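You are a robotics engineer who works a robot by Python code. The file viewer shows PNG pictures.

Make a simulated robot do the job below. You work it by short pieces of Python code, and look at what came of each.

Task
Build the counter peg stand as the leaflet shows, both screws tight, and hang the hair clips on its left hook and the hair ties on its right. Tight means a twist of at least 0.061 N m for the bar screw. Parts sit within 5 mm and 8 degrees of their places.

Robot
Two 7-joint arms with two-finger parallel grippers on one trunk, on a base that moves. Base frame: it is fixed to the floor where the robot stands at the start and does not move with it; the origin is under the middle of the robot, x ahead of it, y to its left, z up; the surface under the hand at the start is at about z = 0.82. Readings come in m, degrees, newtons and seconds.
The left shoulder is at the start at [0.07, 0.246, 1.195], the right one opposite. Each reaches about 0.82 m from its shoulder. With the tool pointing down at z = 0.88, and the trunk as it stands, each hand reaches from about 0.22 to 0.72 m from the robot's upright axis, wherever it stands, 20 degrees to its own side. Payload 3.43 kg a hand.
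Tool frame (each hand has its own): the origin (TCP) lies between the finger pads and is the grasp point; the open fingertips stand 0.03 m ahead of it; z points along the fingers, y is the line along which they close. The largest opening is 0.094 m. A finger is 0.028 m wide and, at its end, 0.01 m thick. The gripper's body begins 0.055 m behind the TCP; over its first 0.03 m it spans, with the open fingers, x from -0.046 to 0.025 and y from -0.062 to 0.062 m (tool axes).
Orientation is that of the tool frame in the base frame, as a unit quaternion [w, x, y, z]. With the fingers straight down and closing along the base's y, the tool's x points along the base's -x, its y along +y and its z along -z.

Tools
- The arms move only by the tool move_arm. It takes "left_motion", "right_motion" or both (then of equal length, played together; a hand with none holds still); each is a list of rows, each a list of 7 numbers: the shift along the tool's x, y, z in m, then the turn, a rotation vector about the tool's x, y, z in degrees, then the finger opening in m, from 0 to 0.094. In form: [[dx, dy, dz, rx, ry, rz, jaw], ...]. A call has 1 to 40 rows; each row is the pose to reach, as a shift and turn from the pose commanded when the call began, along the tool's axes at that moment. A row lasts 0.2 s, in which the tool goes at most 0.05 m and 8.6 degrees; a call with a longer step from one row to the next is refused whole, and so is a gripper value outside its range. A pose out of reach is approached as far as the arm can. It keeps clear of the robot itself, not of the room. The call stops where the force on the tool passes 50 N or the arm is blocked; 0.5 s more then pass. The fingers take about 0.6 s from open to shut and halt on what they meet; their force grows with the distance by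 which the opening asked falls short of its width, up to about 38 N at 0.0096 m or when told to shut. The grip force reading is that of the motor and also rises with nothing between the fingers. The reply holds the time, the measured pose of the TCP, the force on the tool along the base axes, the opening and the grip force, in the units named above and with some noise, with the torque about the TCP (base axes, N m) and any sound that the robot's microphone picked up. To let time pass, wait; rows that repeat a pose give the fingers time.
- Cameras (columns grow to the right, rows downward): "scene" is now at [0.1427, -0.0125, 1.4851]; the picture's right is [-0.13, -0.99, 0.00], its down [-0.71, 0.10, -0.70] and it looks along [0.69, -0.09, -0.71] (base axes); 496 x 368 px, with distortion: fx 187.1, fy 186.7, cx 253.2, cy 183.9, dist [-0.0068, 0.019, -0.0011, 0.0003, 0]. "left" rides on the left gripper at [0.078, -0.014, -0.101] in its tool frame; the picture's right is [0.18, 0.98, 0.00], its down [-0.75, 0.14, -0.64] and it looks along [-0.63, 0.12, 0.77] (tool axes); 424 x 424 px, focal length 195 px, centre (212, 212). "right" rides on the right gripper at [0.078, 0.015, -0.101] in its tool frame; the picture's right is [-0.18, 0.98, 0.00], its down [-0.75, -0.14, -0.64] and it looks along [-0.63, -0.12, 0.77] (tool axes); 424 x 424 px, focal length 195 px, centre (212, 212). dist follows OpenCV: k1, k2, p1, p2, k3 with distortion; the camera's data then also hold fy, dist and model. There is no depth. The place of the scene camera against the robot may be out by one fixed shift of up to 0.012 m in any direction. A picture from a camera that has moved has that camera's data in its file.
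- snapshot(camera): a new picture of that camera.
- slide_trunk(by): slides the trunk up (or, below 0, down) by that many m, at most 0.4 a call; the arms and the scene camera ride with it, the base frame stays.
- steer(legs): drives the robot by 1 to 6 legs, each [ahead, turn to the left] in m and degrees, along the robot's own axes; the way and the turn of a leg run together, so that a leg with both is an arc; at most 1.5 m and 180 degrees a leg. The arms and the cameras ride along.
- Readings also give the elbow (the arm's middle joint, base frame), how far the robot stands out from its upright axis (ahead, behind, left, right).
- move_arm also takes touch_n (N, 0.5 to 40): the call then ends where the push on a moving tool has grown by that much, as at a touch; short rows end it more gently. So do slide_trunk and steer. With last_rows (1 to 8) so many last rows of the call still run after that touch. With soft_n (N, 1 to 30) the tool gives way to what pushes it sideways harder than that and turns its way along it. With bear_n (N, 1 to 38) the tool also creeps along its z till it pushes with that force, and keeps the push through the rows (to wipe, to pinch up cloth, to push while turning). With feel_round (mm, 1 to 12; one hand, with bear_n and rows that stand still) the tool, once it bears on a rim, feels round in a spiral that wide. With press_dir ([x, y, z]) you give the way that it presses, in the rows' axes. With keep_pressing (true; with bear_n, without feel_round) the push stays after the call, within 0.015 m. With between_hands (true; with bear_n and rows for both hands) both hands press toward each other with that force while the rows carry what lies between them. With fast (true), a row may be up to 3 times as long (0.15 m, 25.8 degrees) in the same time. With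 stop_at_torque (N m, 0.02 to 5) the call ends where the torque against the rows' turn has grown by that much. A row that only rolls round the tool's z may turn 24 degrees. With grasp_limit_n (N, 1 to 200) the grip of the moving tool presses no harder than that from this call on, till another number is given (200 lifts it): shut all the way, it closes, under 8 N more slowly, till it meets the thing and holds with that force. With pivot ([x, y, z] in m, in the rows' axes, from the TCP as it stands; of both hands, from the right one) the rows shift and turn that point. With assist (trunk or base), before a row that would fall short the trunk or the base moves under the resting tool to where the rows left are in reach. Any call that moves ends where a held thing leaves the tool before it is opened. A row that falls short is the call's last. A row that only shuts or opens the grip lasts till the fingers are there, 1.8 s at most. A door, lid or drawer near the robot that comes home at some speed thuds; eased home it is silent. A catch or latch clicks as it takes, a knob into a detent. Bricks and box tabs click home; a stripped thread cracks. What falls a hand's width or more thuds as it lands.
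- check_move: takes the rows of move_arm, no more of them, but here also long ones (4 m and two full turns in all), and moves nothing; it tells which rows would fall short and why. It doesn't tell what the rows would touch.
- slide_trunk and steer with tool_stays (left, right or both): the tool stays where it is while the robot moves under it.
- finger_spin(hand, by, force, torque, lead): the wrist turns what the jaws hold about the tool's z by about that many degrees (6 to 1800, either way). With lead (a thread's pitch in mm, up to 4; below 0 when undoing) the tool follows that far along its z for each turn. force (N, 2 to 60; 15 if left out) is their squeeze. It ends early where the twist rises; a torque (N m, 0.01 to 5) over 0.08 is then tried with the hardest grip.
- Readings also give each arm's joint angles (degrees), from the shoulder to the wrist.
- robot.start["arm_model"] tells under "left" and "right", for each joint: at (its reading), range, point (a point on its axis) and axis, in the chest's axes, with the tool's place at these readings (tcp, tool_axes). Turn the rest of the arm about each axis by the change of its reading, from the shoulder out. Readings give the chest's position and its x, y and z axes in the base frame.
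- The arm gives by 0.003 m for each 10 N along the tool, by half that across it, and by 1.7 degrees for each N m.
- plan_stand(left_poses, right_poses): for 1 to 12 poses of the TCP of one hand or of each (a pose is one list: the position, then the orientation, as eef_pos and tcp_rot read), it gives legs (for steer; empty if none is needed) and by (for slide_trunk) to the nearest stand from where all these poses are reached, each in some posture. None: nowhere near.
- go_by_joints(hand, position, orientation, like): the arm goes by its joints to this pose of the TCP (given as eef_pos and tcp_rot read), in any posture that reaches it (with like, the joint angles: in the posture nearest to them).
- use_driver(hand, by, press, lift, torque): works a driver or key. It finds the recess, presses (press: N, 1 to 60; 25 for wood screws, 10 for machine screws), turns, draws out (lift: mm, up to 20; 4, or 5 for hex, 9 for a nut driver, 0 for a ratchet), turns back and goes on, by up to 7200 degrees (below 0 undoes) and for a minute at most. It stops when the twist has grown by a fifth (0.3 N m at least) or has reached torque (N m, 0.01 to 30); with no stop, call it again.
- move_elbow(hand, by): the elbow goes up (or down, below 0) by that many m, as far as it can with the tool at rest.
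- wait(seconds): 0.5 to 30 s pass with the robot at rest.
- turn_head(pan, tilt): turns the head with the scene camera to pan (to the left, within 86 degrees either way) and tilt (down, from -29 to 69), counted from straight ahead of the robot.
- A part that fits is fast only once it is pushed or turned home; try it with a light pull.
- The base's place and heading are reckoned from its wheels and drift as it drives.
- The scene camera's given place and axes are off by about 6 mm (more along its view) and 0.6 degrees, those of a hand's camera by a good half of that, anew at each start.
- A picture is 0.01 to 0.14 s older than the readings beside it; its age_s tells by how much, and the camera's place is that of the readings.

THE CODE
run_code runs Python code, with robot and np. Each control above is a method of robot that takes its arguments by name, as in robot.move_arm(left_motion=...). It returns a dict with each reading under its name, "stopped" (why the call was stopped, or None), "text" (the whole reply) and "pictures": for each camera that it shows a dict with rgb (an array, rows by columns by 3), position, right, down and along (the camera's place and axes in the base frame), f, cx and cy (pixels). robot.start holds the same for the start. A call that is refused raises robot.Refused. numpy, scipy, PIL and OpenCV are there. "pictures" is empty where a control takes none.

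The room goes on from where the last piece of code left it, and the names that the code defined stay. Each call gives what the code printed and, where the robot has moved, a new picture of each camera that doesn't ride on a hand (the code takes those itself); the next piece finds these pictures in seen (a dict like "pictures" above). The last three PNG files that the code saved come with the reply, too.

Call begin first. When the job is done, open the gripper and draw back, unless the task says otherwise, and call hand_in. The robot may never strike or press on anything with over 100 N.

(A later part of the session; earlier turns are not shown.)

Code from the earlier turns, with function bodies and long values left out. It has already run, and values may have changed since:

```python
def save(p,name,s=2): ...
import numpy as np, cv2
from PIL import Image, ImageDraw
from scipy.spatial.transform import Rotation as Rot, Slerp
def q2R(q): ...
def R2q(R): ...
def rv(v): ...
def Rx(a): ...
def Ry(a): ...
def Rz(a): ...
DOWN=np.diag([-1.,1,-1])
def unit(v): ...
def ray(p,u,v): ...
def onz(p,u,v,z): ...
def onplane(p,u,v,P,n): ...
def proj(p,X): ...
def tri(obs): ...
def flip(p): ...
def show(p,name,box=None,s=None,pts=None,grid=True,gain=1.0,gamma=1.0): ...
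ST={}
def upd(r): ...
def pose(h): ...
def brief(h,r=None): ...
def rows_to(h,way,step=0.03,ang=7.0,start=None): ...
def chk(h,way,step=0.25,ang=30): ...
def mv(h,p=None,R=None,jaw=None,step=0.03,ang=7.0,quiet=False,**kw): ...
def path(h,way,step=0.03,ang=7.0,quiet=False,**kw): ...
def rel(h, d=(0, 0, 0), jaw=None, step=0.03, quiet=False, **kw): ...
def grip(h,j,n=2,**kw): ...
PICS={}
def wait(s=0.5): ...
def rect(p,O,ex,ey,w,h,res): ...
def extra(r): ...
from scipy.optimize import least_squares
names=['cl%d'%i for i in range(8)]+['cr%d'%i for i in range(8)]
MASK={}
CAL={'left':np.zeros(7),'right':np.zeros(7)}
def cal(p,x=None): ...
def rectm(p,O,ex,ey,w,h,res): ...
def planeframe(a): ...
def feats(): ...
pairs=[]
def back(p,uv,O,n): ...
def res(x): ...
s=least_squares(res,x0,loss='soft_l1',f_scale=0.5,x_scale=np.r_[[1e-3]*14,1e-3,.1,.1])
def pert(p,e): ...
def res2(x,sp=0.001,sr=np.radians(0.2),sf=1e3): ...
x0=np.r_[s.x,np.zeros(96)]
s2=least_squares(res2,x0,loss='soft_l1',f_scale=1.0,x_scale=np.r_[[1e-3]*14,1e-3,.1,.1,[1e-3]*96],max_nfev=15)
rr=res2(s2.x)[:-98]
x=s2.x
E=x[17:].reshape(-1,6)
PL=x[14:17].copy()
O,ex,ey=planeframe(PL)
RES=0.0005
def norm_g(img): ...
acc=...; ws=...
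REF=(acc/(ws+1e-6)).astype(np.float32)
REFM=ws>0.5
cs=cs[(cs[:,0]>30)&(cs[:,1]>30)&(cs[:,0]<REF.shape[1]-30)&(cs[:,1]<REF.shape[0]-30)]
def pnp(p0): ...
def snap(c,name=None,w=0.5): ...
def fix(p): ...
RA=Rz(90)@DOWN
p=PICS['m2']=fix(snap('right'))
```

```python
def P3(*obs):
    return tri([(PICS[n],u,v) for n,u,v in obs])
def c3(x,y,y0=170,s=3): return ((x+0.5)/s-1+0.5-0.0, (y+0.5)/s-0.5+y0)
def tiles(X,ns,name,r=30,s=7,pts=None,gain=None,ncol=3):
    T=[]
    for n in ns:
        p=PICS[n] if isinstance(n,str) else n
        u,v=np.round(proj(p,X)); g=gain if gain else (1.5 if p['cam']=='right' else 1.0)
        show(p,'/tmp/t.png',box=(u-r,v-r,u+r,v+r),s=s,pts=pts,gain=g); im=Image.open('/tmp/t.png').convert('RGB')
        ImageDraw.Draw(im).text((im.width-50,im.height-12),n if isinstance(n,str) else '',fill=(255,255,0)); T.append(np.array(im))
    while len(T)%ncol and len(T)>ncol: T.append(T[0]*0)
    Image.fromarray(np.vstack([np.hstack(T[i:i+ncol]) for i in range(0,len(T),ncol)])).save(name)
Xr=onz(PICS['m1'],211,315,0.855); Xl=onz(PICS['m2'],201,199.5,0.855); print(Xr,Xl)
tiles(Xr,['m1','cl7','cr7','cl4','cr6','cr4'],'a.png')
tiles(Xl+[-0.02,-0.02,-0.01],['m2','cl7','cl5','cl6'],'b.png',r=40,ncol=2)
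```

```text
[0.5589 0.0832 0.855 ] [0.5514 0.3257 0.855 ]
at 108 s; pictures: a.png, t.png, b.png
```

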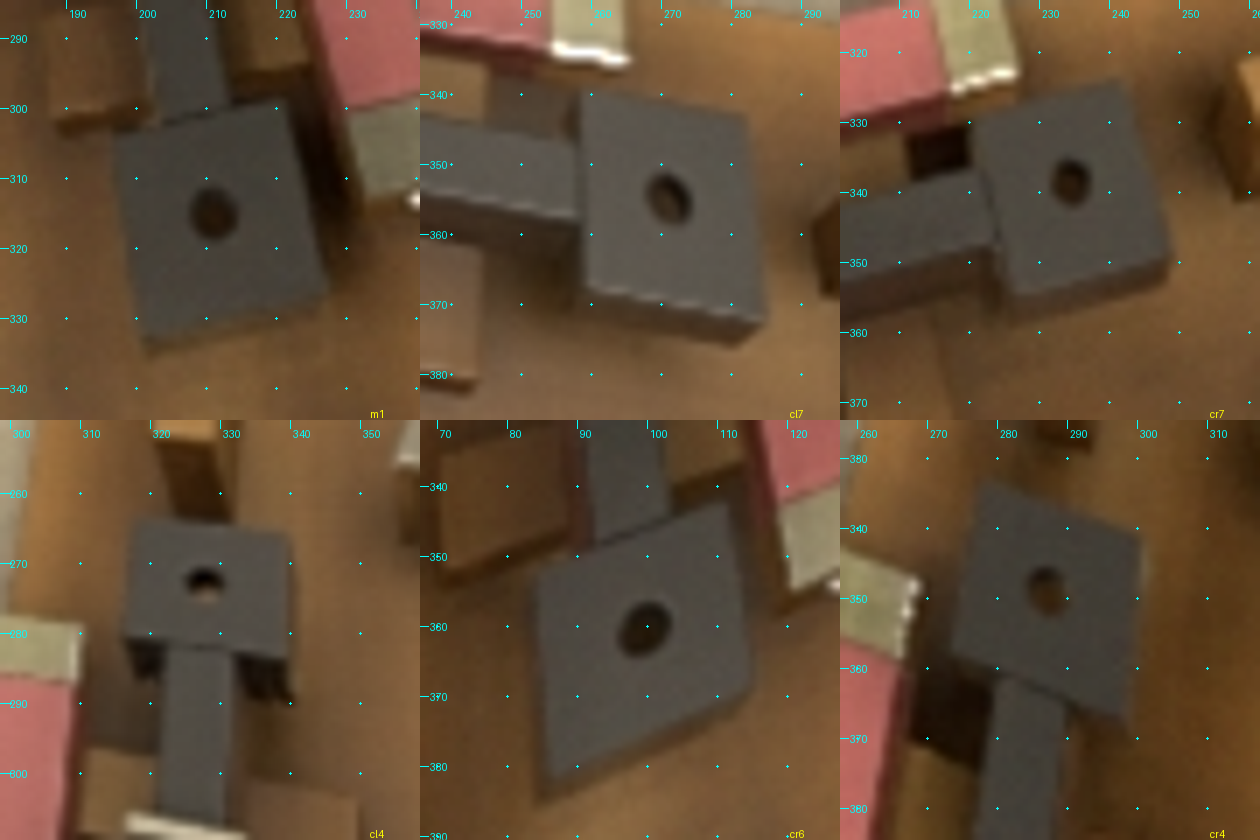

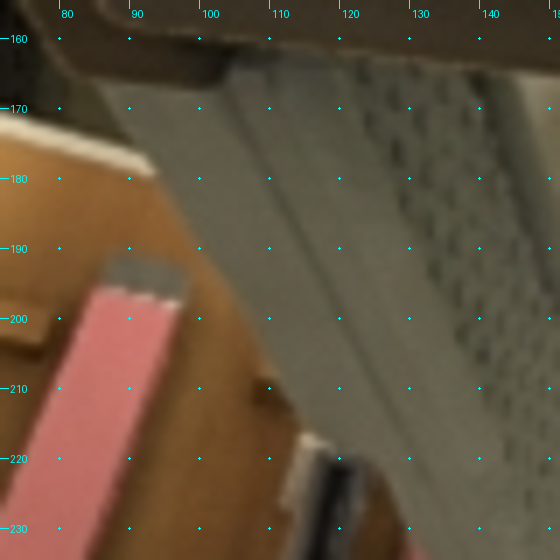

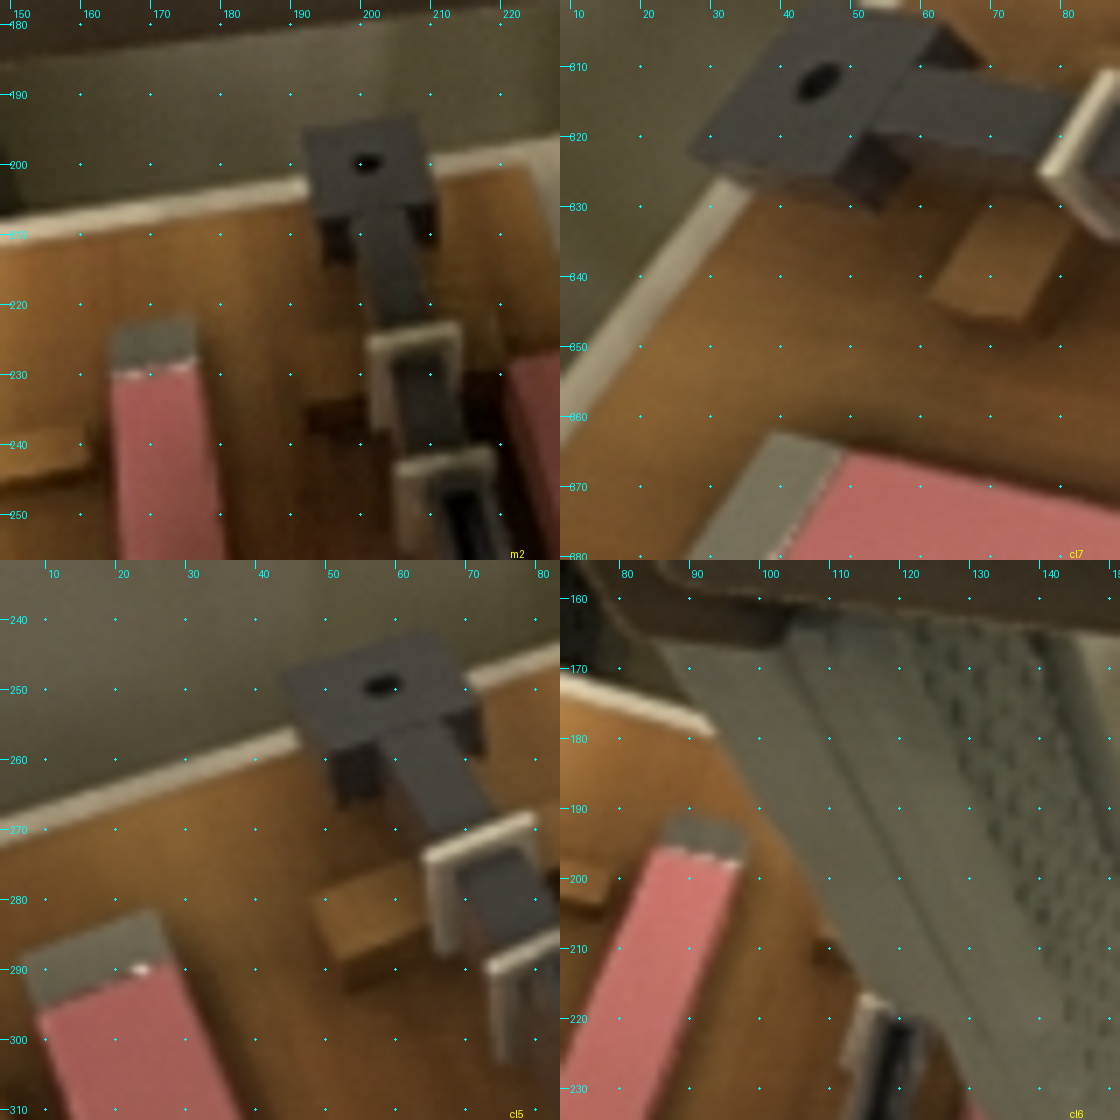

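```python
def tiles(X,ns,name,r=30,s=7,pts=None,gain=None,ncol=3):
    T=[]
    for n in ns:
        p=PICS[n] if isinstance(n,str) else n
        u,v=np.round(proj(p,X)); g=gain if gain else (1.5 if p['cam']=='right' else 1.0)
        show(p,'/tmp/t.bmp',box=(u-r,v-r,u+r,v+r),s=s,pts=pts,gain=g); im=Image.open('/tmp/t.bmp').convert('RGB')
        ImageDraw.Draw(im).text((im.width-50,im.height-12),n if isinstance(n,str) else '',fill=(255,255,0)); T.append(np.array(im))
    while len(T)%ncol and len(T)>ncol: T.append(T[0]*0)
    Image.fromarray(np.vstack([np.hstack(T[i:i+ncol]) for i in range(0,len(T),ncol)])).save(name)
HR=P3(('m1',211,315),('cl7',271,355),('cr7',234.5,338.5),('cl4',327.8,273),('cr6',99.5,360.3),('cr4',287,349)); print(HR)
HL=P3(('m2',201,199.8),('cl7',45.5,312.3),('cl5',58.2,249.5)); print(HL)
print('dist',np.linalg.norm(HR[0]-HL[0]))
print('postA grey corner', P3(('m2',176,222),('cl7',39,362),('cl5',25.5,281.5),('cl6',98,192.5)))
print('postA pink/grey', P3(('m2',177,228.5),('cl7',49.5,365),('cl5',28.5,289),('cl6',97.3,198)))
print('postB grey corner',P3(('cl7',265.3,335),('cr7',227,323),('cl4',310.3,278.7),('cr4',268.8,347)))
print('cap corner',P3(('m1',201,333),('cl7',285,372),('cr7',248.5,349),('cl4',340,266),('cr6',86,382),('cr4',301,341.5)))
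print('cap corner2',P3(('m1',221.3,298.5),('cl7',258.5,339),('cr7',220,329.5),('cl4',316,280),('cr6',111.5,342),('cr4',273,358)))
def topmap(p,z,x0,x1,y0,y1,res=0.00025,gain=None,st=0.01):
    p=PICS[p] if isinstance(p,str) else p
    g=gain if gain else (1.5 if p['cam']=='right' else 1.0)
    a=rect(p,(x1,y1,z),(0,-1,0),(-1,0,0),y1-y0,x1-x0,res); im=Image.fromarray(np.clip(a*g,0,255).astype(np.uint8)); d=ImageDraw.Draw(im)
    for x in np.arange(np.ceil(x0/st)*st,x1,st):
        Y=(x1-x)/res; d.text((2,Y-5),'%d'%round(x*1000),fill=(0,255,255))
        for y in np.arange(np.ceil(y0/st)*st,y1,st):
            X=(y1-y)/res; d.point([(X,Y),(X+1,Y),(X,Y+1),(X-1,Y),(X,Y-1)],fill=(0,255,255))
    for y in np.arange(np.ceil(y0/st)*st,y1,st): d.text(((y1-y)/res-10,2),'%d'%round(y*1000),fill=(0,255,255))
    return np.array(im)
Image.fromarray(np.vstack([topmap('cl7',0.842,0.49,0.61,0.04,0.36),topmap('m2',0.842,0.49,0.61,0.04,0.36)])).save('a.png')
```

```text
(array([0.5585, 0.0807, 0.867 ]), [0.19, 0.23, 0.22, 0.11, 0.34, 0.4])
(array([0.5501, 0.3144, 0.8665]), [0.13, 0.06, 0.15])
dist 0.23381515356990337
postA grey corner (array([0.5135, 0.2936, 0.8539]), [0.93, 0.74, 0.42, 1.01])
postA pink/grey (array([0.5141, 0.2868, 0.8483]), [0.36, 0.06, 0.53, 0.74])
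postB grey corner (array([0.5796, 0.0826, 0.851 ]), [0.52, 0.24, 0.27, 0.48])
cap corner (array([0.5477, 0.0691, 0.8666]), [0.41, 0.49, 0.68, 0.38, 0.35, 0.29])
cap corner2 (array([0.5697, 0.0926, 0.8668]), [0.45, 0.16, 0.6, 0.46, 0.17, 0.27])
at 108 s; pictures: a.png
```

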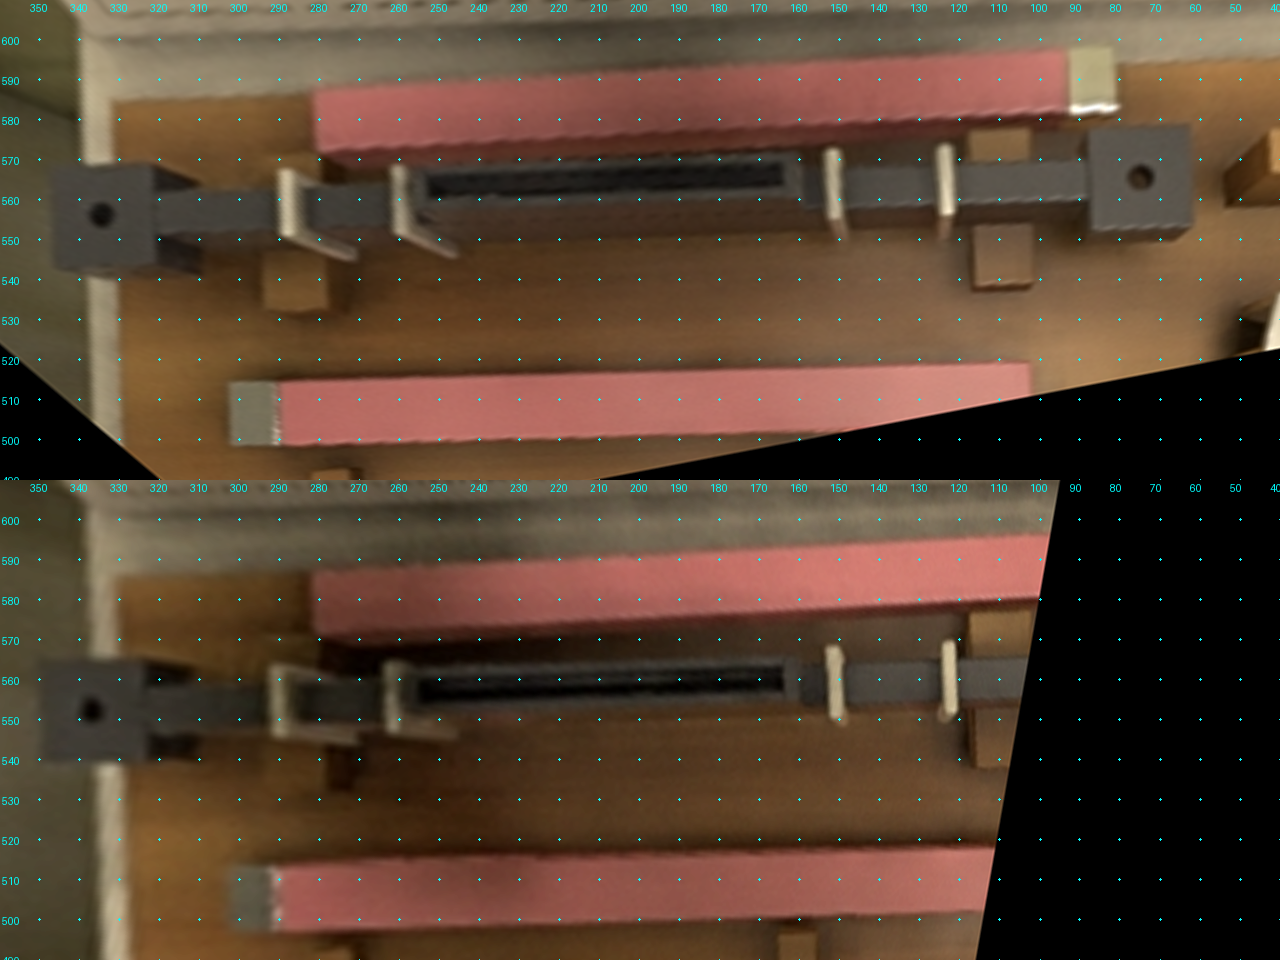

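```python
path('right',[((0.54,0.15,1.03),RA),((0.55,-0.06,1.06),RA)])
grip('right',0.022)
Rv=Rz(-90)@Ry(-70)@DOWN
r=chk('left',[((0.55,0.25,1.1),Rz(-45)@Ry(-35)@DOWN),((0.55,0.06,1.10),Rv)])
if 'every row' in r['text']:
    path('left',[((0.55,0.25,1.1),Rz(-45)@Ry(-35)@DOWN),((0.55,0.06,1.10),Rv)])
    p=PICS['f1']=cal(snap('left')); P,R=pose('right')
    show(p,'a.png',box=(100,170,340,380),s=4)
    a=rect(p,P+R@[0,0,-0.08]+[0.05,0,0],(-1,0,0),(0,0,-1),0.1,0.125,0.000125)
    Image.fromarray(a).save('b.png')
    q=PICS['f2']=cal(snap('right')); show(q,'c.png',box=(100,150,300,300),s=6,gain=1.6)
```

```text
right p [ 0.5508 -0.0585  1.0601] x [-0.    -1.    -0.003] z [-0.003  0.003 -1.   ] w 0.0941 gf 0.1 F [-0.5, 0.1, 0.5] M [-0.04, -0.02, 0.02] stop: None
right p [ 0.5509 -0.059   1.0601] x [-0.    -1.    -0.001] z [-0.001  0.001 -1.   ] w 0.0224 gf 0.1 F [0.6, -0.4, 0.1] M [0.0, 0.01, -0.02] stop: None
every row is in reach
left p [0.5501 0.0609 1.1014] x [-0.003  0.344 -0.939] z [ 0.002 -0.939 -0.344] w 0.0943 gf 0.1 F [-0.5, -0.1, 1.2] M [0.02, 0.02, -0.01] stop: None
at 117 s; pictures: scene, a.png, b.png, c.png
```

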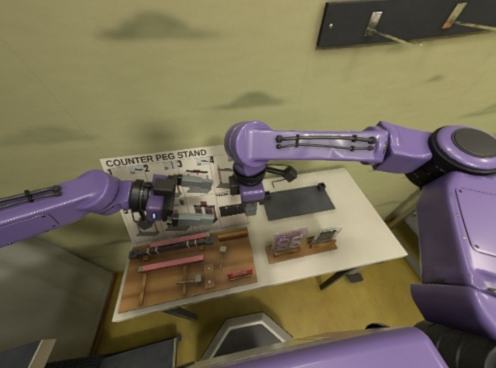

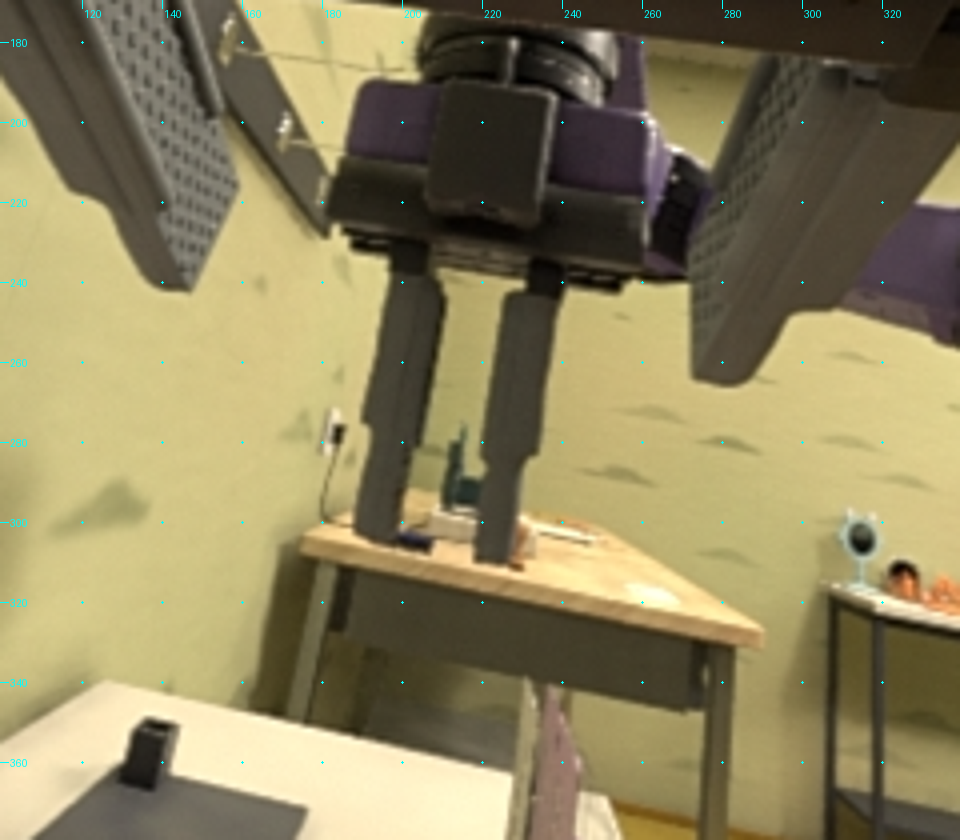

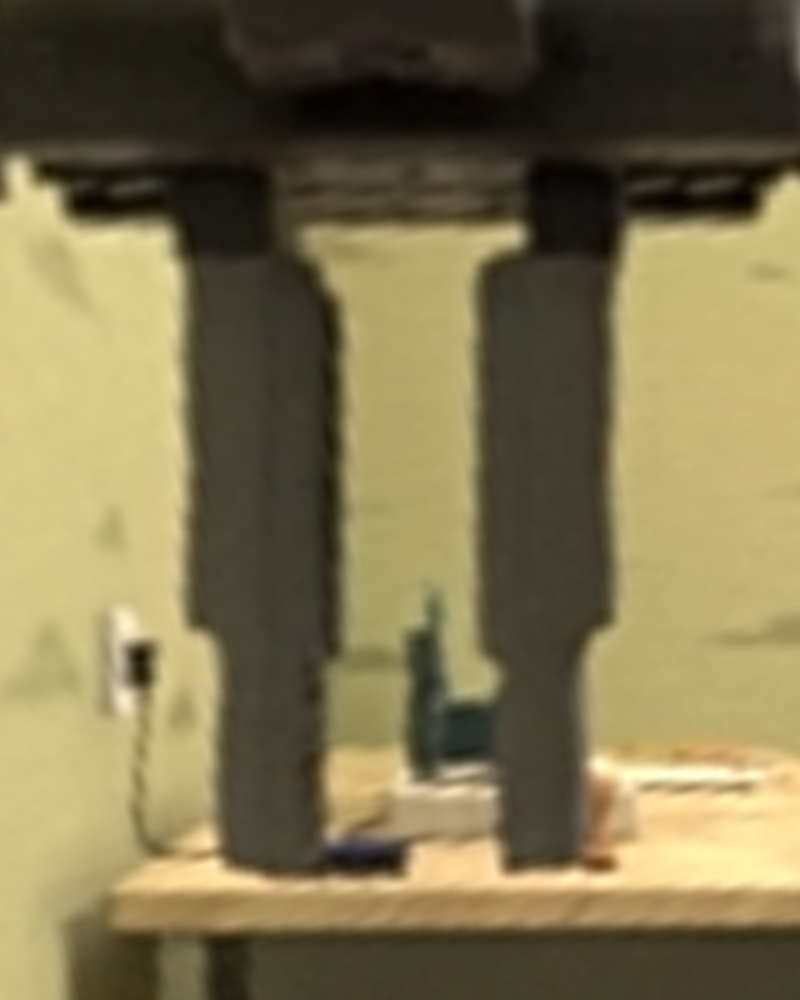

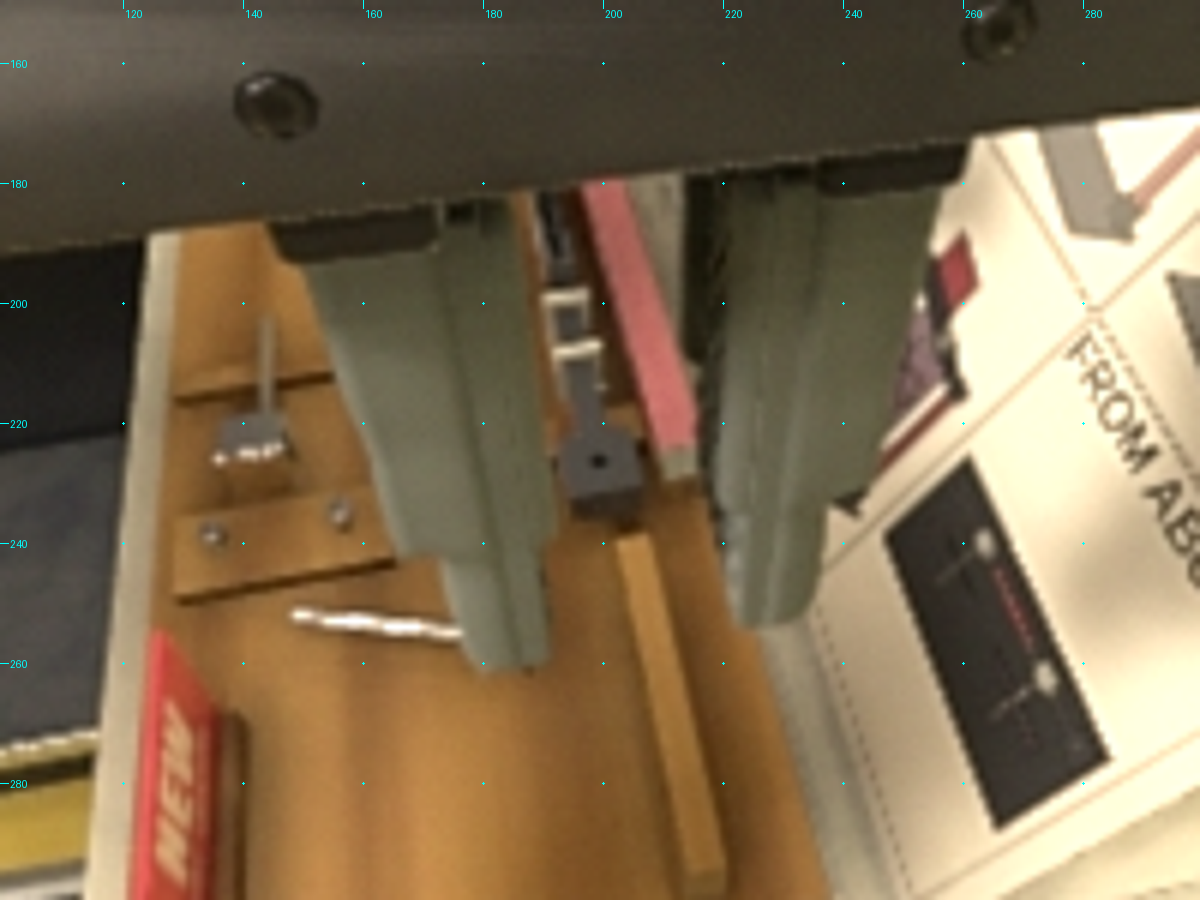

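```python
path('left',[((0.55,0.2,1.1),Rv),((0.53,0.3,1.1),Rz(-60)@Ry(-20)@DOWN)])
mv('right',(0.6,-0.17,1.06),Ry(-20)@DOWN,jaw=0.094)
mv('right',(0.70,-0.17,0.95),Ry(-15)@DOWN)
p=PICS['k1']=cal(snap('right'))
mv('right',(0.74,-0.17,0.94),DOWN)
p=PICS['k2']=cal(snap('right'))
mv('right',(0.72,-0.28,0.95),Ry(-10)@DOWN)
p=PICS['k3']=cal(snap('right')); show(p,'a.png',box=(0,170,424,424),s=3,gain=1.5)
mv('right',(0.74,-0.39,0.94),DOWN)
p=PICS['k4']=cal(snap('right'))
mv('right',(0.70,-0.39,0.95),Ry(-25)@DOWN)
p=PICS['k5']=cal(snap('right'))
SL=onz(PICS['k2'],205,270,0.855)
tiles((0.72,-0.16,0.855),['k1','k2','k3'],'b.png',r=35,s=6,gain=2.2)
tiles((0.727,-0.395,0.855),['k3','k4','k5'],'c.png',r=35,s=6,gain=2.2)
```

```text
left p [0.5313 0.2996 1.0984] x [-0.47   0.81  -0.351] z [ 0.178 -0.302 -0.936] w 0.0943 gf 0.0 F [0.0, -0.2, 0.4] M [-0.01, -0.02, -0.02] stop: None
right p [ 0.5995 -0.1702  1.0605] x [-0.938  0.002 -0.347] z [ 0.347 -0.    -0.938] w 0.0941 gf 0.1 F [-0.3, -0.2, -0.4] M [-0.01, -0.01, -0.02] stop: None
right p [ 0.6978 -0.1708  0.9494] x [-0.968  0.002 -0.252] z [ 0.252 -0.002 -0.968] w 0.0941 gf 0.1 F [-0.3, -0.1, -0.9] M [0.03, 0.0, 0.04] stop: None
right p [ 0.7406 -0.169   0.9407] x [-1.    -0.004  0.002] z [-0.002 -0.    -1.   ] w 0.0941 gf 0.0 F [0.3, -0.9, 0.0] M [-0.02, 0.02, -0.01] stop: None
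right p [ 0.7197 -0.2801  0.9497] x [-0.985  0.004 -0.173] z [ 0.173 -0.002 -0.985] w 0.0941 gf 0.2 F [0.3, 0.0, -0.7] M [-0.01, 0.01, 0.01] stop: None
right p [ 0.7407 -0.3899  0.9395] x [-1.    -0.002 -0.008] z [ 0.008  0.    -1.   ] w 0.0941 gf 0.1 F [0.5, -0.8, -0.4] M [0.02, 0.0, 0.01] stop: None
right p [ 0.7006 -0.3909  0.9513] x [-0.908 -0.001 -0.42 ] z [ 0.42  -0.006 -0.908] w 0.0941 gf 0.1 F [-0.6, 0.5, -0.6] M [0.03, 0.02, 0.01] stop: None
at 133 s; pictures: scene, a.png, b.png, c.png
```

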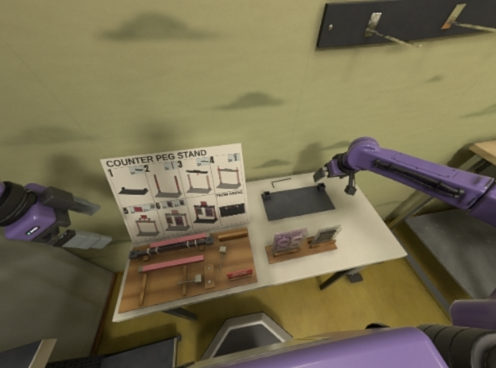

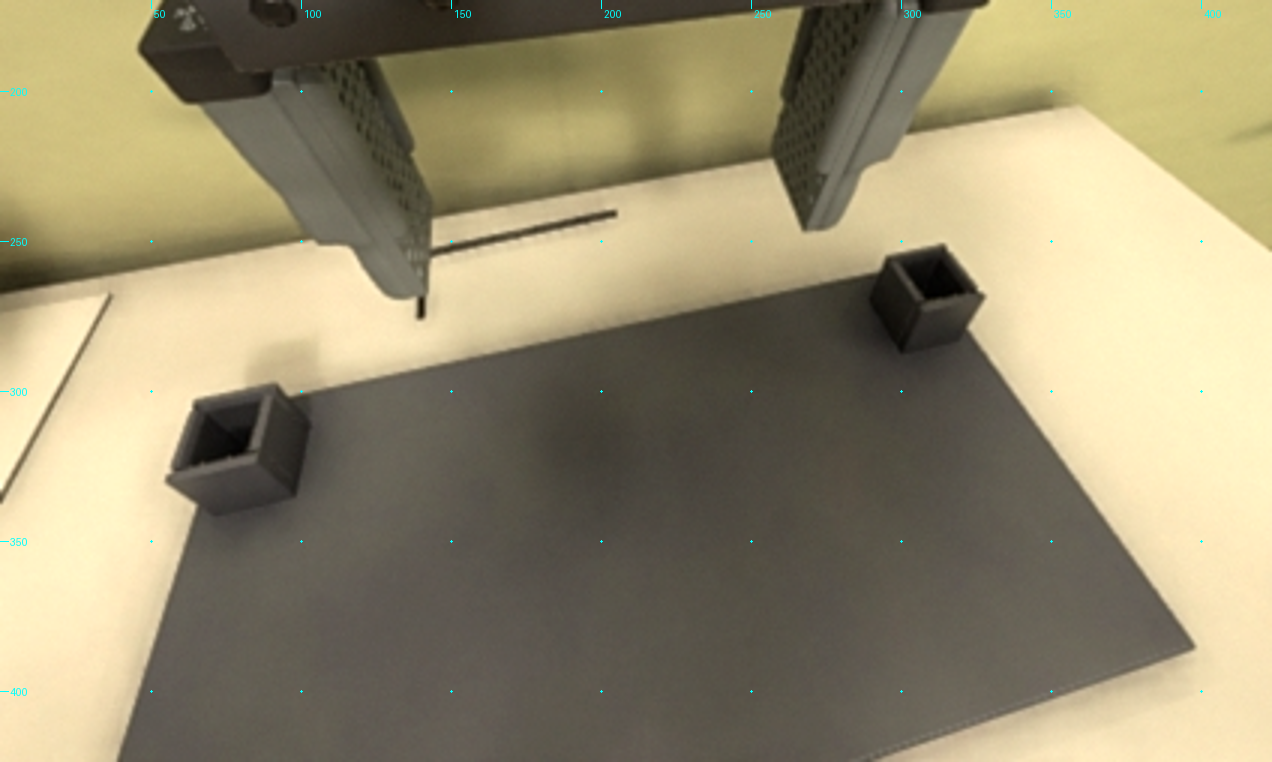

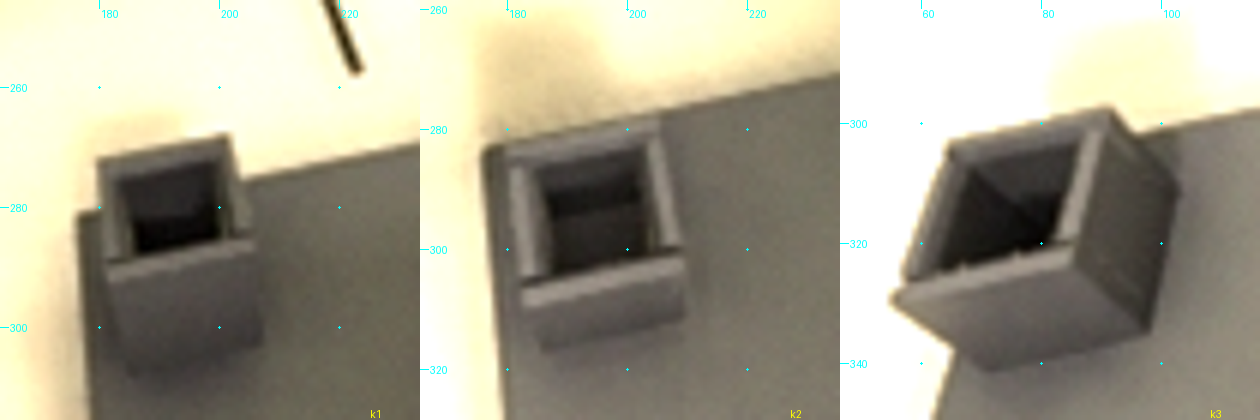

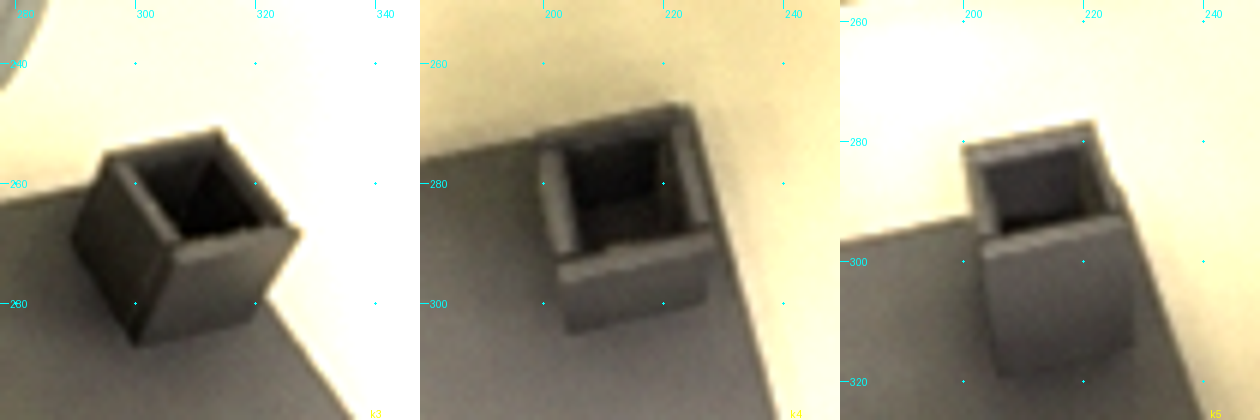

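```python
c=[P3(('k1',179.5,271.7),('k2',180,283.5),('k3',64.5,303.3)),P3(('k1',201.7,267.5),('k2',204.5,278.3),('k3',91.3,297.3)),
P3(('k1',205.7,286.5),('k2',209.7,302),('k3',85.7,323)),P3(('k1',180.7,291),('k2',182.3,308),('k3',54.7,329.3))]
for k in c: print(k)
SL=np.mean([k[0] for k in c],0); print('SL',SL)
c=[P3(('k3',294.7,255),('k4',199.3,272.7),('k5',199.7,280.5)),P3(('k3',314,251),('k4',223.5,267.3),('k5',221.7,276.3)),
P3(('k3',327.7,268),('k4',229,288.7),('k5',226.7,293.3)),P3(('k3',306.7,272.3),('k4',202.3,294.7),('k5',203,297.7))]
for k in c: print(k)
SR=np.mean([k[0] for k in c],0); print('SR',SR,np.linalg.norm(SR-SL),np.degrees(np.arctan2(SR[0]-SL[0],SL[1]-SR[1])))
print('socket base',P3(('k1',207,302.5),('k2',209.5,311.5),('k3',98,334.5)),P3(('k3',300.3,287),('k4',204,305),('k5',206,319.3)))
p=PICS['k3']
for uv in [(397.5,385),(358,205),(150,240),(0,268),(205,240.5),(139.5,275)]: print(uv,onz(p,*uv,0.826))
s4=PICS['s4']=snap('scene'); show(s4,'a.png',box=(300,0,496,100),s=6)
show(PICS['s3'],'b.png',box=(240,130,400,190),s=7)
show(PICS['f1'],'c.png',box=(140,165,230,235),s=10)
```

```text
(array([ 0.7325, -0.1417,  0.8582]), [0.92, 0.84, 0.59])
(array([ 0.7335, -0.1655,  0.858 ]), [0.63, 0.85, 0.55])
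(array([ 0.7112, -0.1666,  0.8565]), [0.62, 0.34, 0.3])
(array([ 0.7103, -0.1419,  0.8576]), [0.72, 0.44, 0.39])
SL [ 0.7219 -0.1539  0.8576]
(array([ 0.7417, -0.3815,  0.8577]), [0.83, 0.93, 1.06])
(array([ 0.743 , -0.406 ,  0.8572]), [0.75, 0.85, 0.88])
(array([ 0.7204, -0.4066,  0.8572]), [0.74, 0.61, 0.52])
(array([ 0.7195, -0.3821,  0.8578]), [0.65, 0.39, 0.73])
SR [ 0.7311 -0.3941  0.8575] 0.24029152825205072 2.210631493692661
socket base (array([ 0.7104, -0.1662,  0.8287]), [0.67, 0.85, 0.58]) (array([ 0.7184, -0.3827,  0.8287]), [0.13, 0.34, 0.38])
(397.5, 385) [ 0.6272 -0.4169  0.826 ]
(358, 205) [ 0.8368 -0.5558  0.826 ]
(150, 240) [ 0.8282 -0.209   0.826 ]
(0, 268) [ 0.8184 -0.0173  0.826 ]
(205, 240.5) [ 0.811  -0.2877  0.826 ]
(139.5, 275) [ 0.7718 -0.1994  0.826 ]
at 134 s; pictures: scene, a.png, b.png, c.png
```

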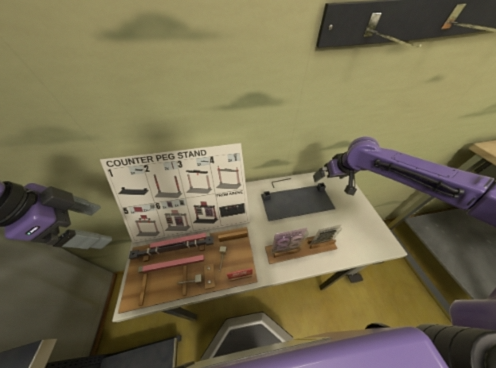

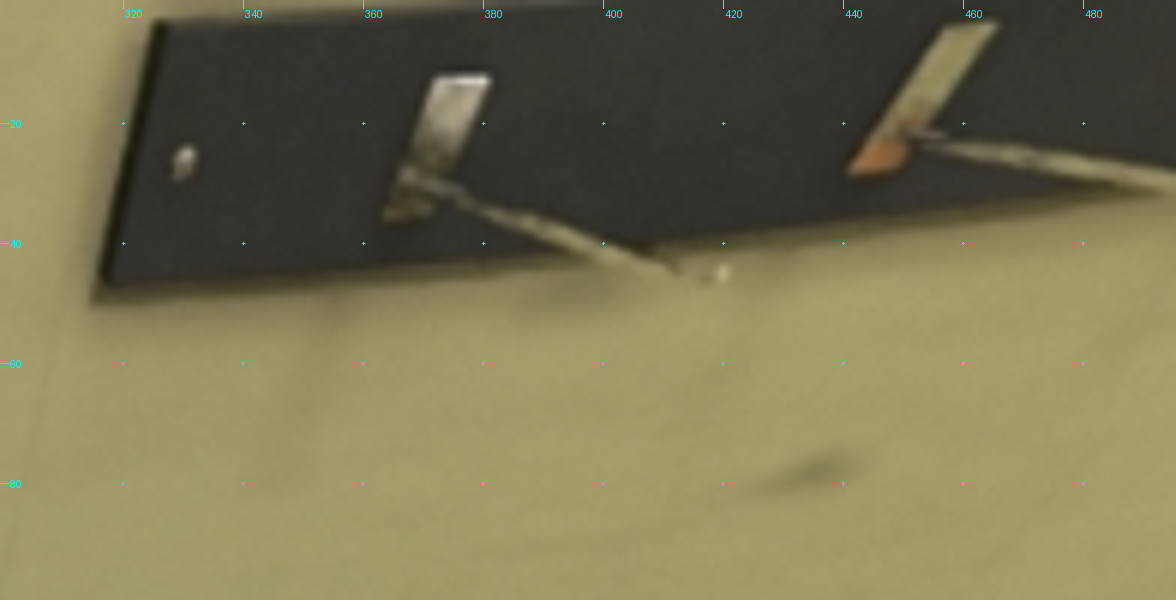

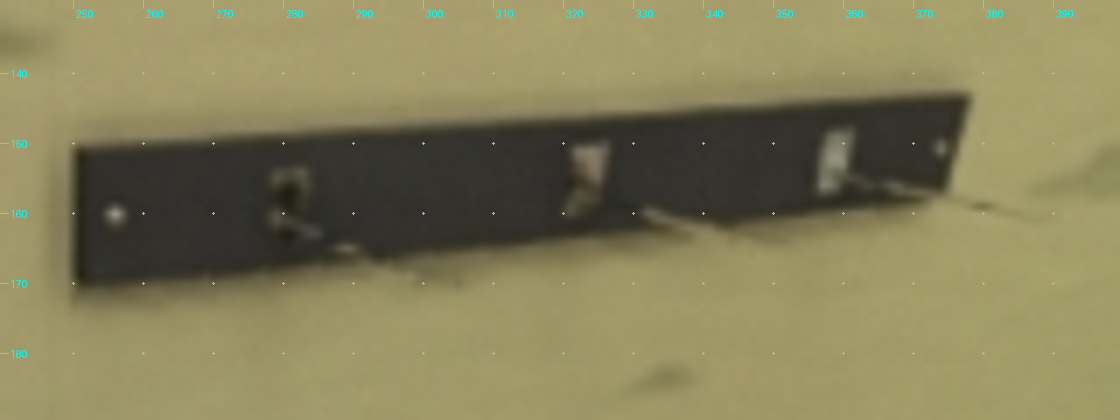

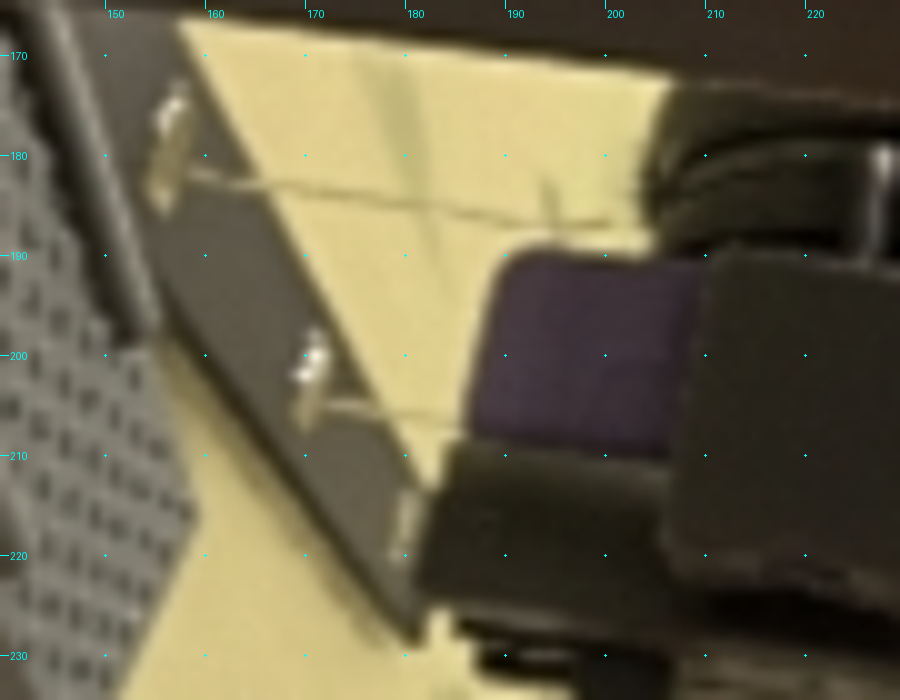

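```python
print('wall hook',tri([(PICS['s4'],368,29),(PICS['s3'],281,161.5),(PICS['f1'],157,181.5)]),tri([(PICS['s4'],420,45),(PICS['s3'],306,169),(PICS['f1'],204,186)]))
CALold={k:v.copy() for k,v in CAL.items()}
def uncal(p,e=None):
    # back to the raw camera data
    q=dict(p)
    if not p.get('caled'): return q
    if e is not None:
        Rm=Rot.from_rotvec(e[3:]).as_matrix().T; T=p['tcp'][0]
        q['position']=T+Rm@(p['position']-e[:3]-T)
        for k in('right','down','along'): q[k]=Rm@p[k]
    x=CALold[p['cam']]; B2=np.array([q['right'],q['down'],q['along']]).T; B=B2@Rot.from_rotvec(x[3:6]).as_matrix().T
    q['position']=q['position']-B@x[:3]; q['right'],q['down'],q['along']=B.T; q['f']=p['f']/(1+x[6]); q['caled']=False
    return q
RAW={}
for k,nm in enumerate(names): RAW[nm]=uncal(PICS[nm],E[k])
for nm in ['k1','k2','k3','k4','k5','f1','f2']: RAW[nm]=uncal(PICS[nm])
for i in range(15): RAW['h%d'%i]=PICS['h%d'%i]
old=['lf0','lf1','lf2','lf3','lf4','t1','t2','t3']
for nm in old: PICS[nm]['cam']='left'; RAW[nm]=PICS[nm]
for nm in ['cl0','cl3','cr0','cr3','k1','h0','lf0']:
    P,R=RAW[nm]['tcp']; print(nm,R.T@(RAW[nm]['position']-P))
# camera poses against the leaflet
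OBS={}
for nm in names+['h0','h3','h6','h8','h12']+old:
    p=RAW[nm]
    if nm in old:
        p=dict(p); e0=np.array([-0.012,-0.008,0,0,0,np.radians(1.0)])
        best=None
        for dx in(-0.02,-0.013,-0.006,0):
            for dy in (-0.014,-0.007,0,0.007):
                q=pert(cal(p),np.r_[dx,dy,0,0,0,np.radians(1.0)])
                try: e,n,md=pnp(q)
                except Exception: continue
                if best is None or n>best[1]: best=(e,n,md,q)
        e,n,md,q=best; OBS[nm]=pert(q,e)
    else:
        e,n,md=pnp(p); OBS[nm]=pert(cal(p),e)
    print(nm,n,round(md,3),end='; ')
```

```text
wall hook (array([ 0.8273, -0.4088,  1.3539]), [3.81, 1.93, 4.69]) (array([ 0.6594, -0.4125,  1.3618]), [1.08, 3.21, 4.12])
cl0 [ 0.0778 -0.012  -0.1019]
cl3 [ 0.0766 -0.0162 -0.1001]
cr0 [ 0.0778  0.0149 -0.1011]
cr3 [ 0.0778  0.0136 -0.1022]
k1 [ 0.0765  0.0155 -0.1013]
h0 [ 0.0764  0.0139 -0.1008]
lf0 [ 0.077  -0.0138 -0.1015]
cl0 261 0.043; cl1 251 0.04; cl2 212 0.035; cl3 175 0.029; cl4 177 0.041; cl5 171 0.037; cl6 207 0.043; cl7 114 0.031; cr0 237 0.046; cr1 213 0.032; cr2 279 0.033; cr3 144 0.042; cr4 131 0.052; cr5 153 0.026; cr6 180 0.038; cr7 95 0.034; h0 224 0.039; h3 233 0.039; h6 223 0.039; h8 229 0.039; h12 209 0.04; lf0 197 0.058; lf1 79 0.097; lf2 124 0.057; lf3 175 0.07; lf4 147 0.051; t1 20 0.041; t2 14 0.05; t3 20 0.018;
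at 134 s; pictures: none, as the robot has not moved
```

```python
for i in range(15):
    nm='h%d'%i; p=RAW[nm]; e,n,md=pnp(p); OBS[nm]=pert(cal(p),e)
    P,R=p['tcp']; d=p['position']-(P+R@[0.078,0.0145,-0.101])
    print(nm,(e[:3]*1000).round(1),(d*1000).round(1),((e[:3]+d)*1000).round(1), ((OBS[nm]['position']-OBS['h0']['position'])*1000).round(1))
NOM={'left':np.array([0.078,-0.0144,-0.101]),'right':np.array([0.078,0.0144,-0.101])}
use=names+['h0','h3','h6','h8','h12']+['lf0','lf1','lf2','lf3','lf4']
C0=np.array([0.68,0.15,0.95])
def Bof(p):
    B=np.array([p['right'],p['down'],p['along']]).T; U,_,V=np.linalg.svd(B); return U@V
def res3(x,wt=0.5,ret=False):
    out=[]
    for nm in use:
        p=RAW[nm]; m=x[:6] if p['cam']=='left' else x[6:12]
        B=Bof(p); P,R=p['tcp']; pos=(1-wt)*p['position']+wt*(P+R@NOM[p['cam']])
        pos=pos+B@m[:3]; B=B@Rot.from_rotvec(m[3:]).as_matrix()
        if nm in old:
            Rb=Rot.from_rotvec([0,0,x[21]]).as_matrix(); pos=C0+Rb@(pos-C0)+[x[19],x[20],0]; B=Rb@B
        o=OBS[nm]; Rw=Rot.from_rotvec(x[15:18]).as_matrix()
        po=C0+x[12:15]+(1+x[18])*Rw@(o['position']-C0); Bo=Rw@Bof(o)
        out.append(np.r_[(po-pos)*1000/0.7,np.degrees(Rot.from_matrix(Bo@B.T).as_rotvec())/0.07])
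    return np.array(out) if ret else np.concatenate(out)
for wt in(0,0.5,1):
    s3=least_squares(res3,np.zeros(22),args=(wt,),x_scale=1e-3); x3=s3.x; rr=res3(x3,wt,True)
    print(wt,'rms',(rr[:,:3]*0.7).std(0),(rr[:,3:]*0.07).std(0)); print('  L',x3[:3]*1000,np.degrees(x3[3:6]),'R',x3[6:9]*1000,np.degrees(x3[9:12]),'scale',x3[18],x3[12:15]*1000,np.degrees(x3[15:18]),x3[19:21],np.degrees(x3[21]))
    print('  sd',(np.sqrt(np.diag(np.linalg.inv(s3.jac.T@s3.jac)))*1000).round(1))
```

```text
h0 [-1.   1.  -0.8] [ 1.5 -0.6  0.6] [ 0.5  0.4 -0.1] [0. 0. 0.]
h1 [ 0.9  0.4 -0.8] [-1.  -1.2  1.7] [-0.2 -0.8  1. ] [-0.2  3.4 -0.2]
h2 [ 0.5  0.5 -1.2] [-0.5 -0.5  1.1] [-0.   0.  -0.1] [-0.4  7.3 -0.4]
h3 [ 0.3 -0.1  0.1] [-0.5 -0.5  0.6] [-0.2 -0.5  0.7] [-0.6 11.6 -0.6]
h4 [-1.2  1.  -1.1] [0.7 0.5 1.2] [-0.5  1.6  0.1] [-0.2  7.7 -0.8]
h5 [-0.6 -0.3 -0.4] [1.9 1.2 0.6] [1.3 0.9 0.3] [ 0.3  3.8 -0.8]
h6 [ 0.9  0.4 -0.8] [-0.9  0.9  1. ] [-0.1  1.4  0.2] [-0.3  0.1 -0.9]
h7 [-1.   1.3 -0.8] [1.3 0.1 0.7] [ 0.4  1.4 -0.1] [-0.1  0.2  3. ]
h8 [-0.6 -0.1 -1.4] [0.7 0.9 0.3] [ 0.1  0.7 -1.1] [-0.  -0.3  7.5]
h9 [ 0.8  0.9 -1.2] [-0.7 -0.6  1.3] [0.1 0.2 0.1] [-0.  -0.1  3.4]
h10 [0.5 0.9 0.6] [0.3 0.4 0.5] [0.7 1.3 1.1] [ 0.1  0.2 -0.9]
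h11 [-0.8  0.2  0.1] [ 0.5 -0.  -0.3] [-0.3  0.2 -0.2] [ 4.5 -0.2 -1. ]
h12 [-0.6  1.3 -0.2] [ 1.9 -0.7  0.6] [1.3 0.6 0.4] [ 7.6 -0.3 -0.5]
h13 [-0.6  1.   0.4] [0.9 0.3 0.8] [0.2 1.2 1.2] [ 3.9  0.6 -0.5]
h14 [ 0.3  0.1 -0.7] [-1.1  0.5  0.1] [-0.8  0.7 -0.6] [-0.1  0.4 -0.7]
0 rms [0.4625 0.581  0.4666] [0.0492 0.0645 0.0574]
  L [ 0.645   1.5908 -5.5454] [ 0.0333 -0.2931 -0.1865] R [ 5.1519 -1.2873 -5.8981] [ 0.1663 -0.2483 -0.4124] scale 0.02903888683251809 [ 2.4001  0.7268 -2.6467] [-0.0114 -0.017  -0.0559] [-0.0017  0.0009] -0.040906681492587804
  sd [0.3 0.7 0.7 0.5 0.9 0.9 0.3 0.6 0.7 0.5 0.9 1.  0.5 0.3 0.8 0.7 0.5 1.1 2.3 0.5 0.4 0.7]
0.5 rms [0.3803 0.3916 0.41  ] [0.0491 0.0646 0.0573]
  L [ 0.9498  1.6041 -5.0681] [ 0.0342 -0.2909 -0.186 ] R [ 5.295  -1.3372 -5.5644] [ 0.1677 -0.2461 -0.4113] scale 0.02721667113942305 [ 2.2701  0.3771 -2.6979] [-0.0115 -0.0184 -0.0585] [-0.0022  0.0011] -0.041414449783686226
  sd [0.3 0.7 0.7 0.5 0.9 0.9 0.3 0.6 0.7 0.5 0.9 1.  0.5 0.3 0.8 0.7 0.5 1.1 2.3 0.5 0.4 0.7]
1 rms [0.5759 0.6171 0.6006] [0.049  0.0647 0.0572]
  L [ 1.2547  1.6175 -4.5907] [ 0.0351 -0.2886 -0.1855] R [ 5.4381 -1.387  -5.2307] [ 0.169  -0.244  -0.4103] scale 0.02539451873964413 [ 2.14    0.0275 -2.7491] [-0.0116 -0.0198 -0.0611] [-0.0027  0.0013] -0.04192097970041726
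  sd [0.3 0.7 0.7 0.5 0.9 0.9 0.3 0.6 0.7 0.5 0.9 1.  0.5 0.3 0.8 0.7 0.5 1.1 2.3 0.5 0.4 0.7]
at 134 s; pictures: none, as the robot has not moved
```

```python
s3=least_squares(res3,np.zeros(22),args=(0.5,),x_scale=1e-3); x3=s3.x
MOUNT={'left':x3[:6].copy(),'right':x3[6:12].copy()}
Rw=Rot.from_rotvec(x3[15:18]).as_matrix(); SC=1+x3[18]
def sim(X): return C0+x3[12:15]+SC*Rw@(np.array(X)-C0)
def simcam(o):
    q=dict(o); q['position']=sim(o['position'])
    for k in('right','down','along'): q[k]=Rw@o[k]
    return q
for nm in names: PICS[nm]=simcam(OBS[nm])
for nm in('m1','m2'): PICS[nm]=simcam(PICS[nm])
O,ex,ey,RES=sim(O),Rw@ex,Rw@ey,RES*SC
def cal(p,x=None):
    if p['cam']=='scene' or p.get('caled'): return p
    m=MOUNT[p['cam']]; q=dict(p); B=Bof(p); P,R=p['tcp']
    pos=0.5*p['position']+0.5*(P+R@NOM[p['cam']])
    q['tcpf']=(pos-R@NOM[p['cam']],R)
    q['position']=pos+B@m[:3]; q['right'],q['down'],q['along']=(B@Rot.from_rotvec(m[3:]).as_matrix()).T; q['caled']=True
    return q
def rectm(p,O,ex,ey,w,h,res):
    w,h=880*res-1e-7,620*res-1e-7
    img=rect(p,O,ex,ey,w,h,res); q=dict(p); q['rgb']=MASK[p['cam']]*255
    return img,rect(q,O,ex,ey,w,h,res)>250
for nm in ['k1','k2','k3','k4','k5','f1','f2']: PICS[nm]=cal(RAW[nm])
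print('leaflet',O,ex,ey)
hR,hL=sim(HR[0]),sim(HL[0]); print('bar holes',hR,hL,np.linalg.norm(hR-hL),np.degrees(np.arctan2(hR[0]-hL[0],hL[1]-hR[1])))
c=[P3(('k1',179.5,271.7),('k2',180,283.5),('k3',64.5,303.3)),P3(('k1',201.7,267.5),('k2',204.5,278.3),('k3',91.3,297.3)),
P3(('k1',205.7,286.5),('k2',209.7,302),('k3',85.7,323)),P3(('k1',180.7,291),('k2',182.3,308),('k3',54.7,329.3))]
for k in c: print(k)
SL=np.mean([k[0] for k in c],0); print('SL',SL)
c=[P3(('k3',294.7,255),('k4',199.3,272.7),('k5',199.7,280.5)),P3(('k3',314,251),('k4',223.5,267.3),('k5',221.7,276.3)),
P3(('k3',327.7,268),('k4',229,288.7),('k5',226.7,293.3)),P3(('k3',306.7,272.3),('k4',202.3,294.7),('k5',203,297.7))]
for k in c: print(k)
SR=np.mean([k[0] for k in c],0); print('SR',SR,np.linalg.norm(SR-SL),np.degrees(np.arctan2(SR[0]-SL[0],SL[1]-SR[1])))
print('socket base',P3(('k1',207,302.5),('k2',209.5,311.5),('k3',98,334.5)),P3(('k3',300.3,287),('k4',204,305),('k5',206,319.3)))
print('post top',sim([0.5796,0.0826,0.851]),sim([0.5141,0.2868,0.8483]))
Image.fromarray(np.vstack([topmap('cl7',0.8445,0.48,0.61,0.04,0.34),topmap('m1',0.8445,0.48,0.61,0.04,0.34)])).save('a.png')
# fingers: predicted tip corners
q=PICS['f2']; P,R=q['tcpf']; w=0.0224/2
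show(q,'b.png',box=(140,180,270,280),s=8,gain=1.8,pts=[P+R@[sx*0.014,sy*ww,z] for sx in(1,-1) for sy in(1,-1) for ww in(w,w+0.01) for z in(0.03,)])
```

```text
leaflet [0.7606 0.3818 1.0956] [ 0.0335 -0.9994  0.0002] [-0.4999 -0.0169 -0.8659]
bar holes [0.5575 0.0793 0.8621] [0.5491 0.3194 0.8615] 0.24017882371202917 1.9990987500546669
(array([ 0.7312, -0.1424,  0.8582]), [0.45, 0.3, 0.28])
(array([ 0.7321, -0.1664,  0.8582]), [0.12, 0.28, 0.2])
(array([ 0.7096, -0.1674,  0.8566]), [0.19, 0.42, 0.29])
(array([ 0.7088, -0.1425,  0.8575]), [0.23, 0.19, 0.23])
SL [ 0.7204 -0.1547  0.8576]
(array([ 0.7394, -0.3827,  0.8588]), [0.59, 0.63, 0.78])
(array([ 0.7407, -0.4072,  0.8582]), [0.54, 0.62, 0.63])
(array([ 0.718 , -0.4077,  0.8582]), [0.76, 0.76, 0.57])
(array([ 0.7171, -0.3832,  0.8589]), [0.6, 0.6, 0.51])
SR [ 0.7288 -0.3952  0.8585] 0.24062828926490912 1.9977662949368724
socket base (array([ 0.7087, -0.1671,  0.8286]), [0.21, 0.32, 0.33]) (array([ 0.716 , -0.3837,  0.8298]), [0.19, 0.5, 0.32])
post top [0.5791 0.0812 0.8456] [0.512  0.2911 0.8428]
at 134 s; pictures: a.png, b.png
```

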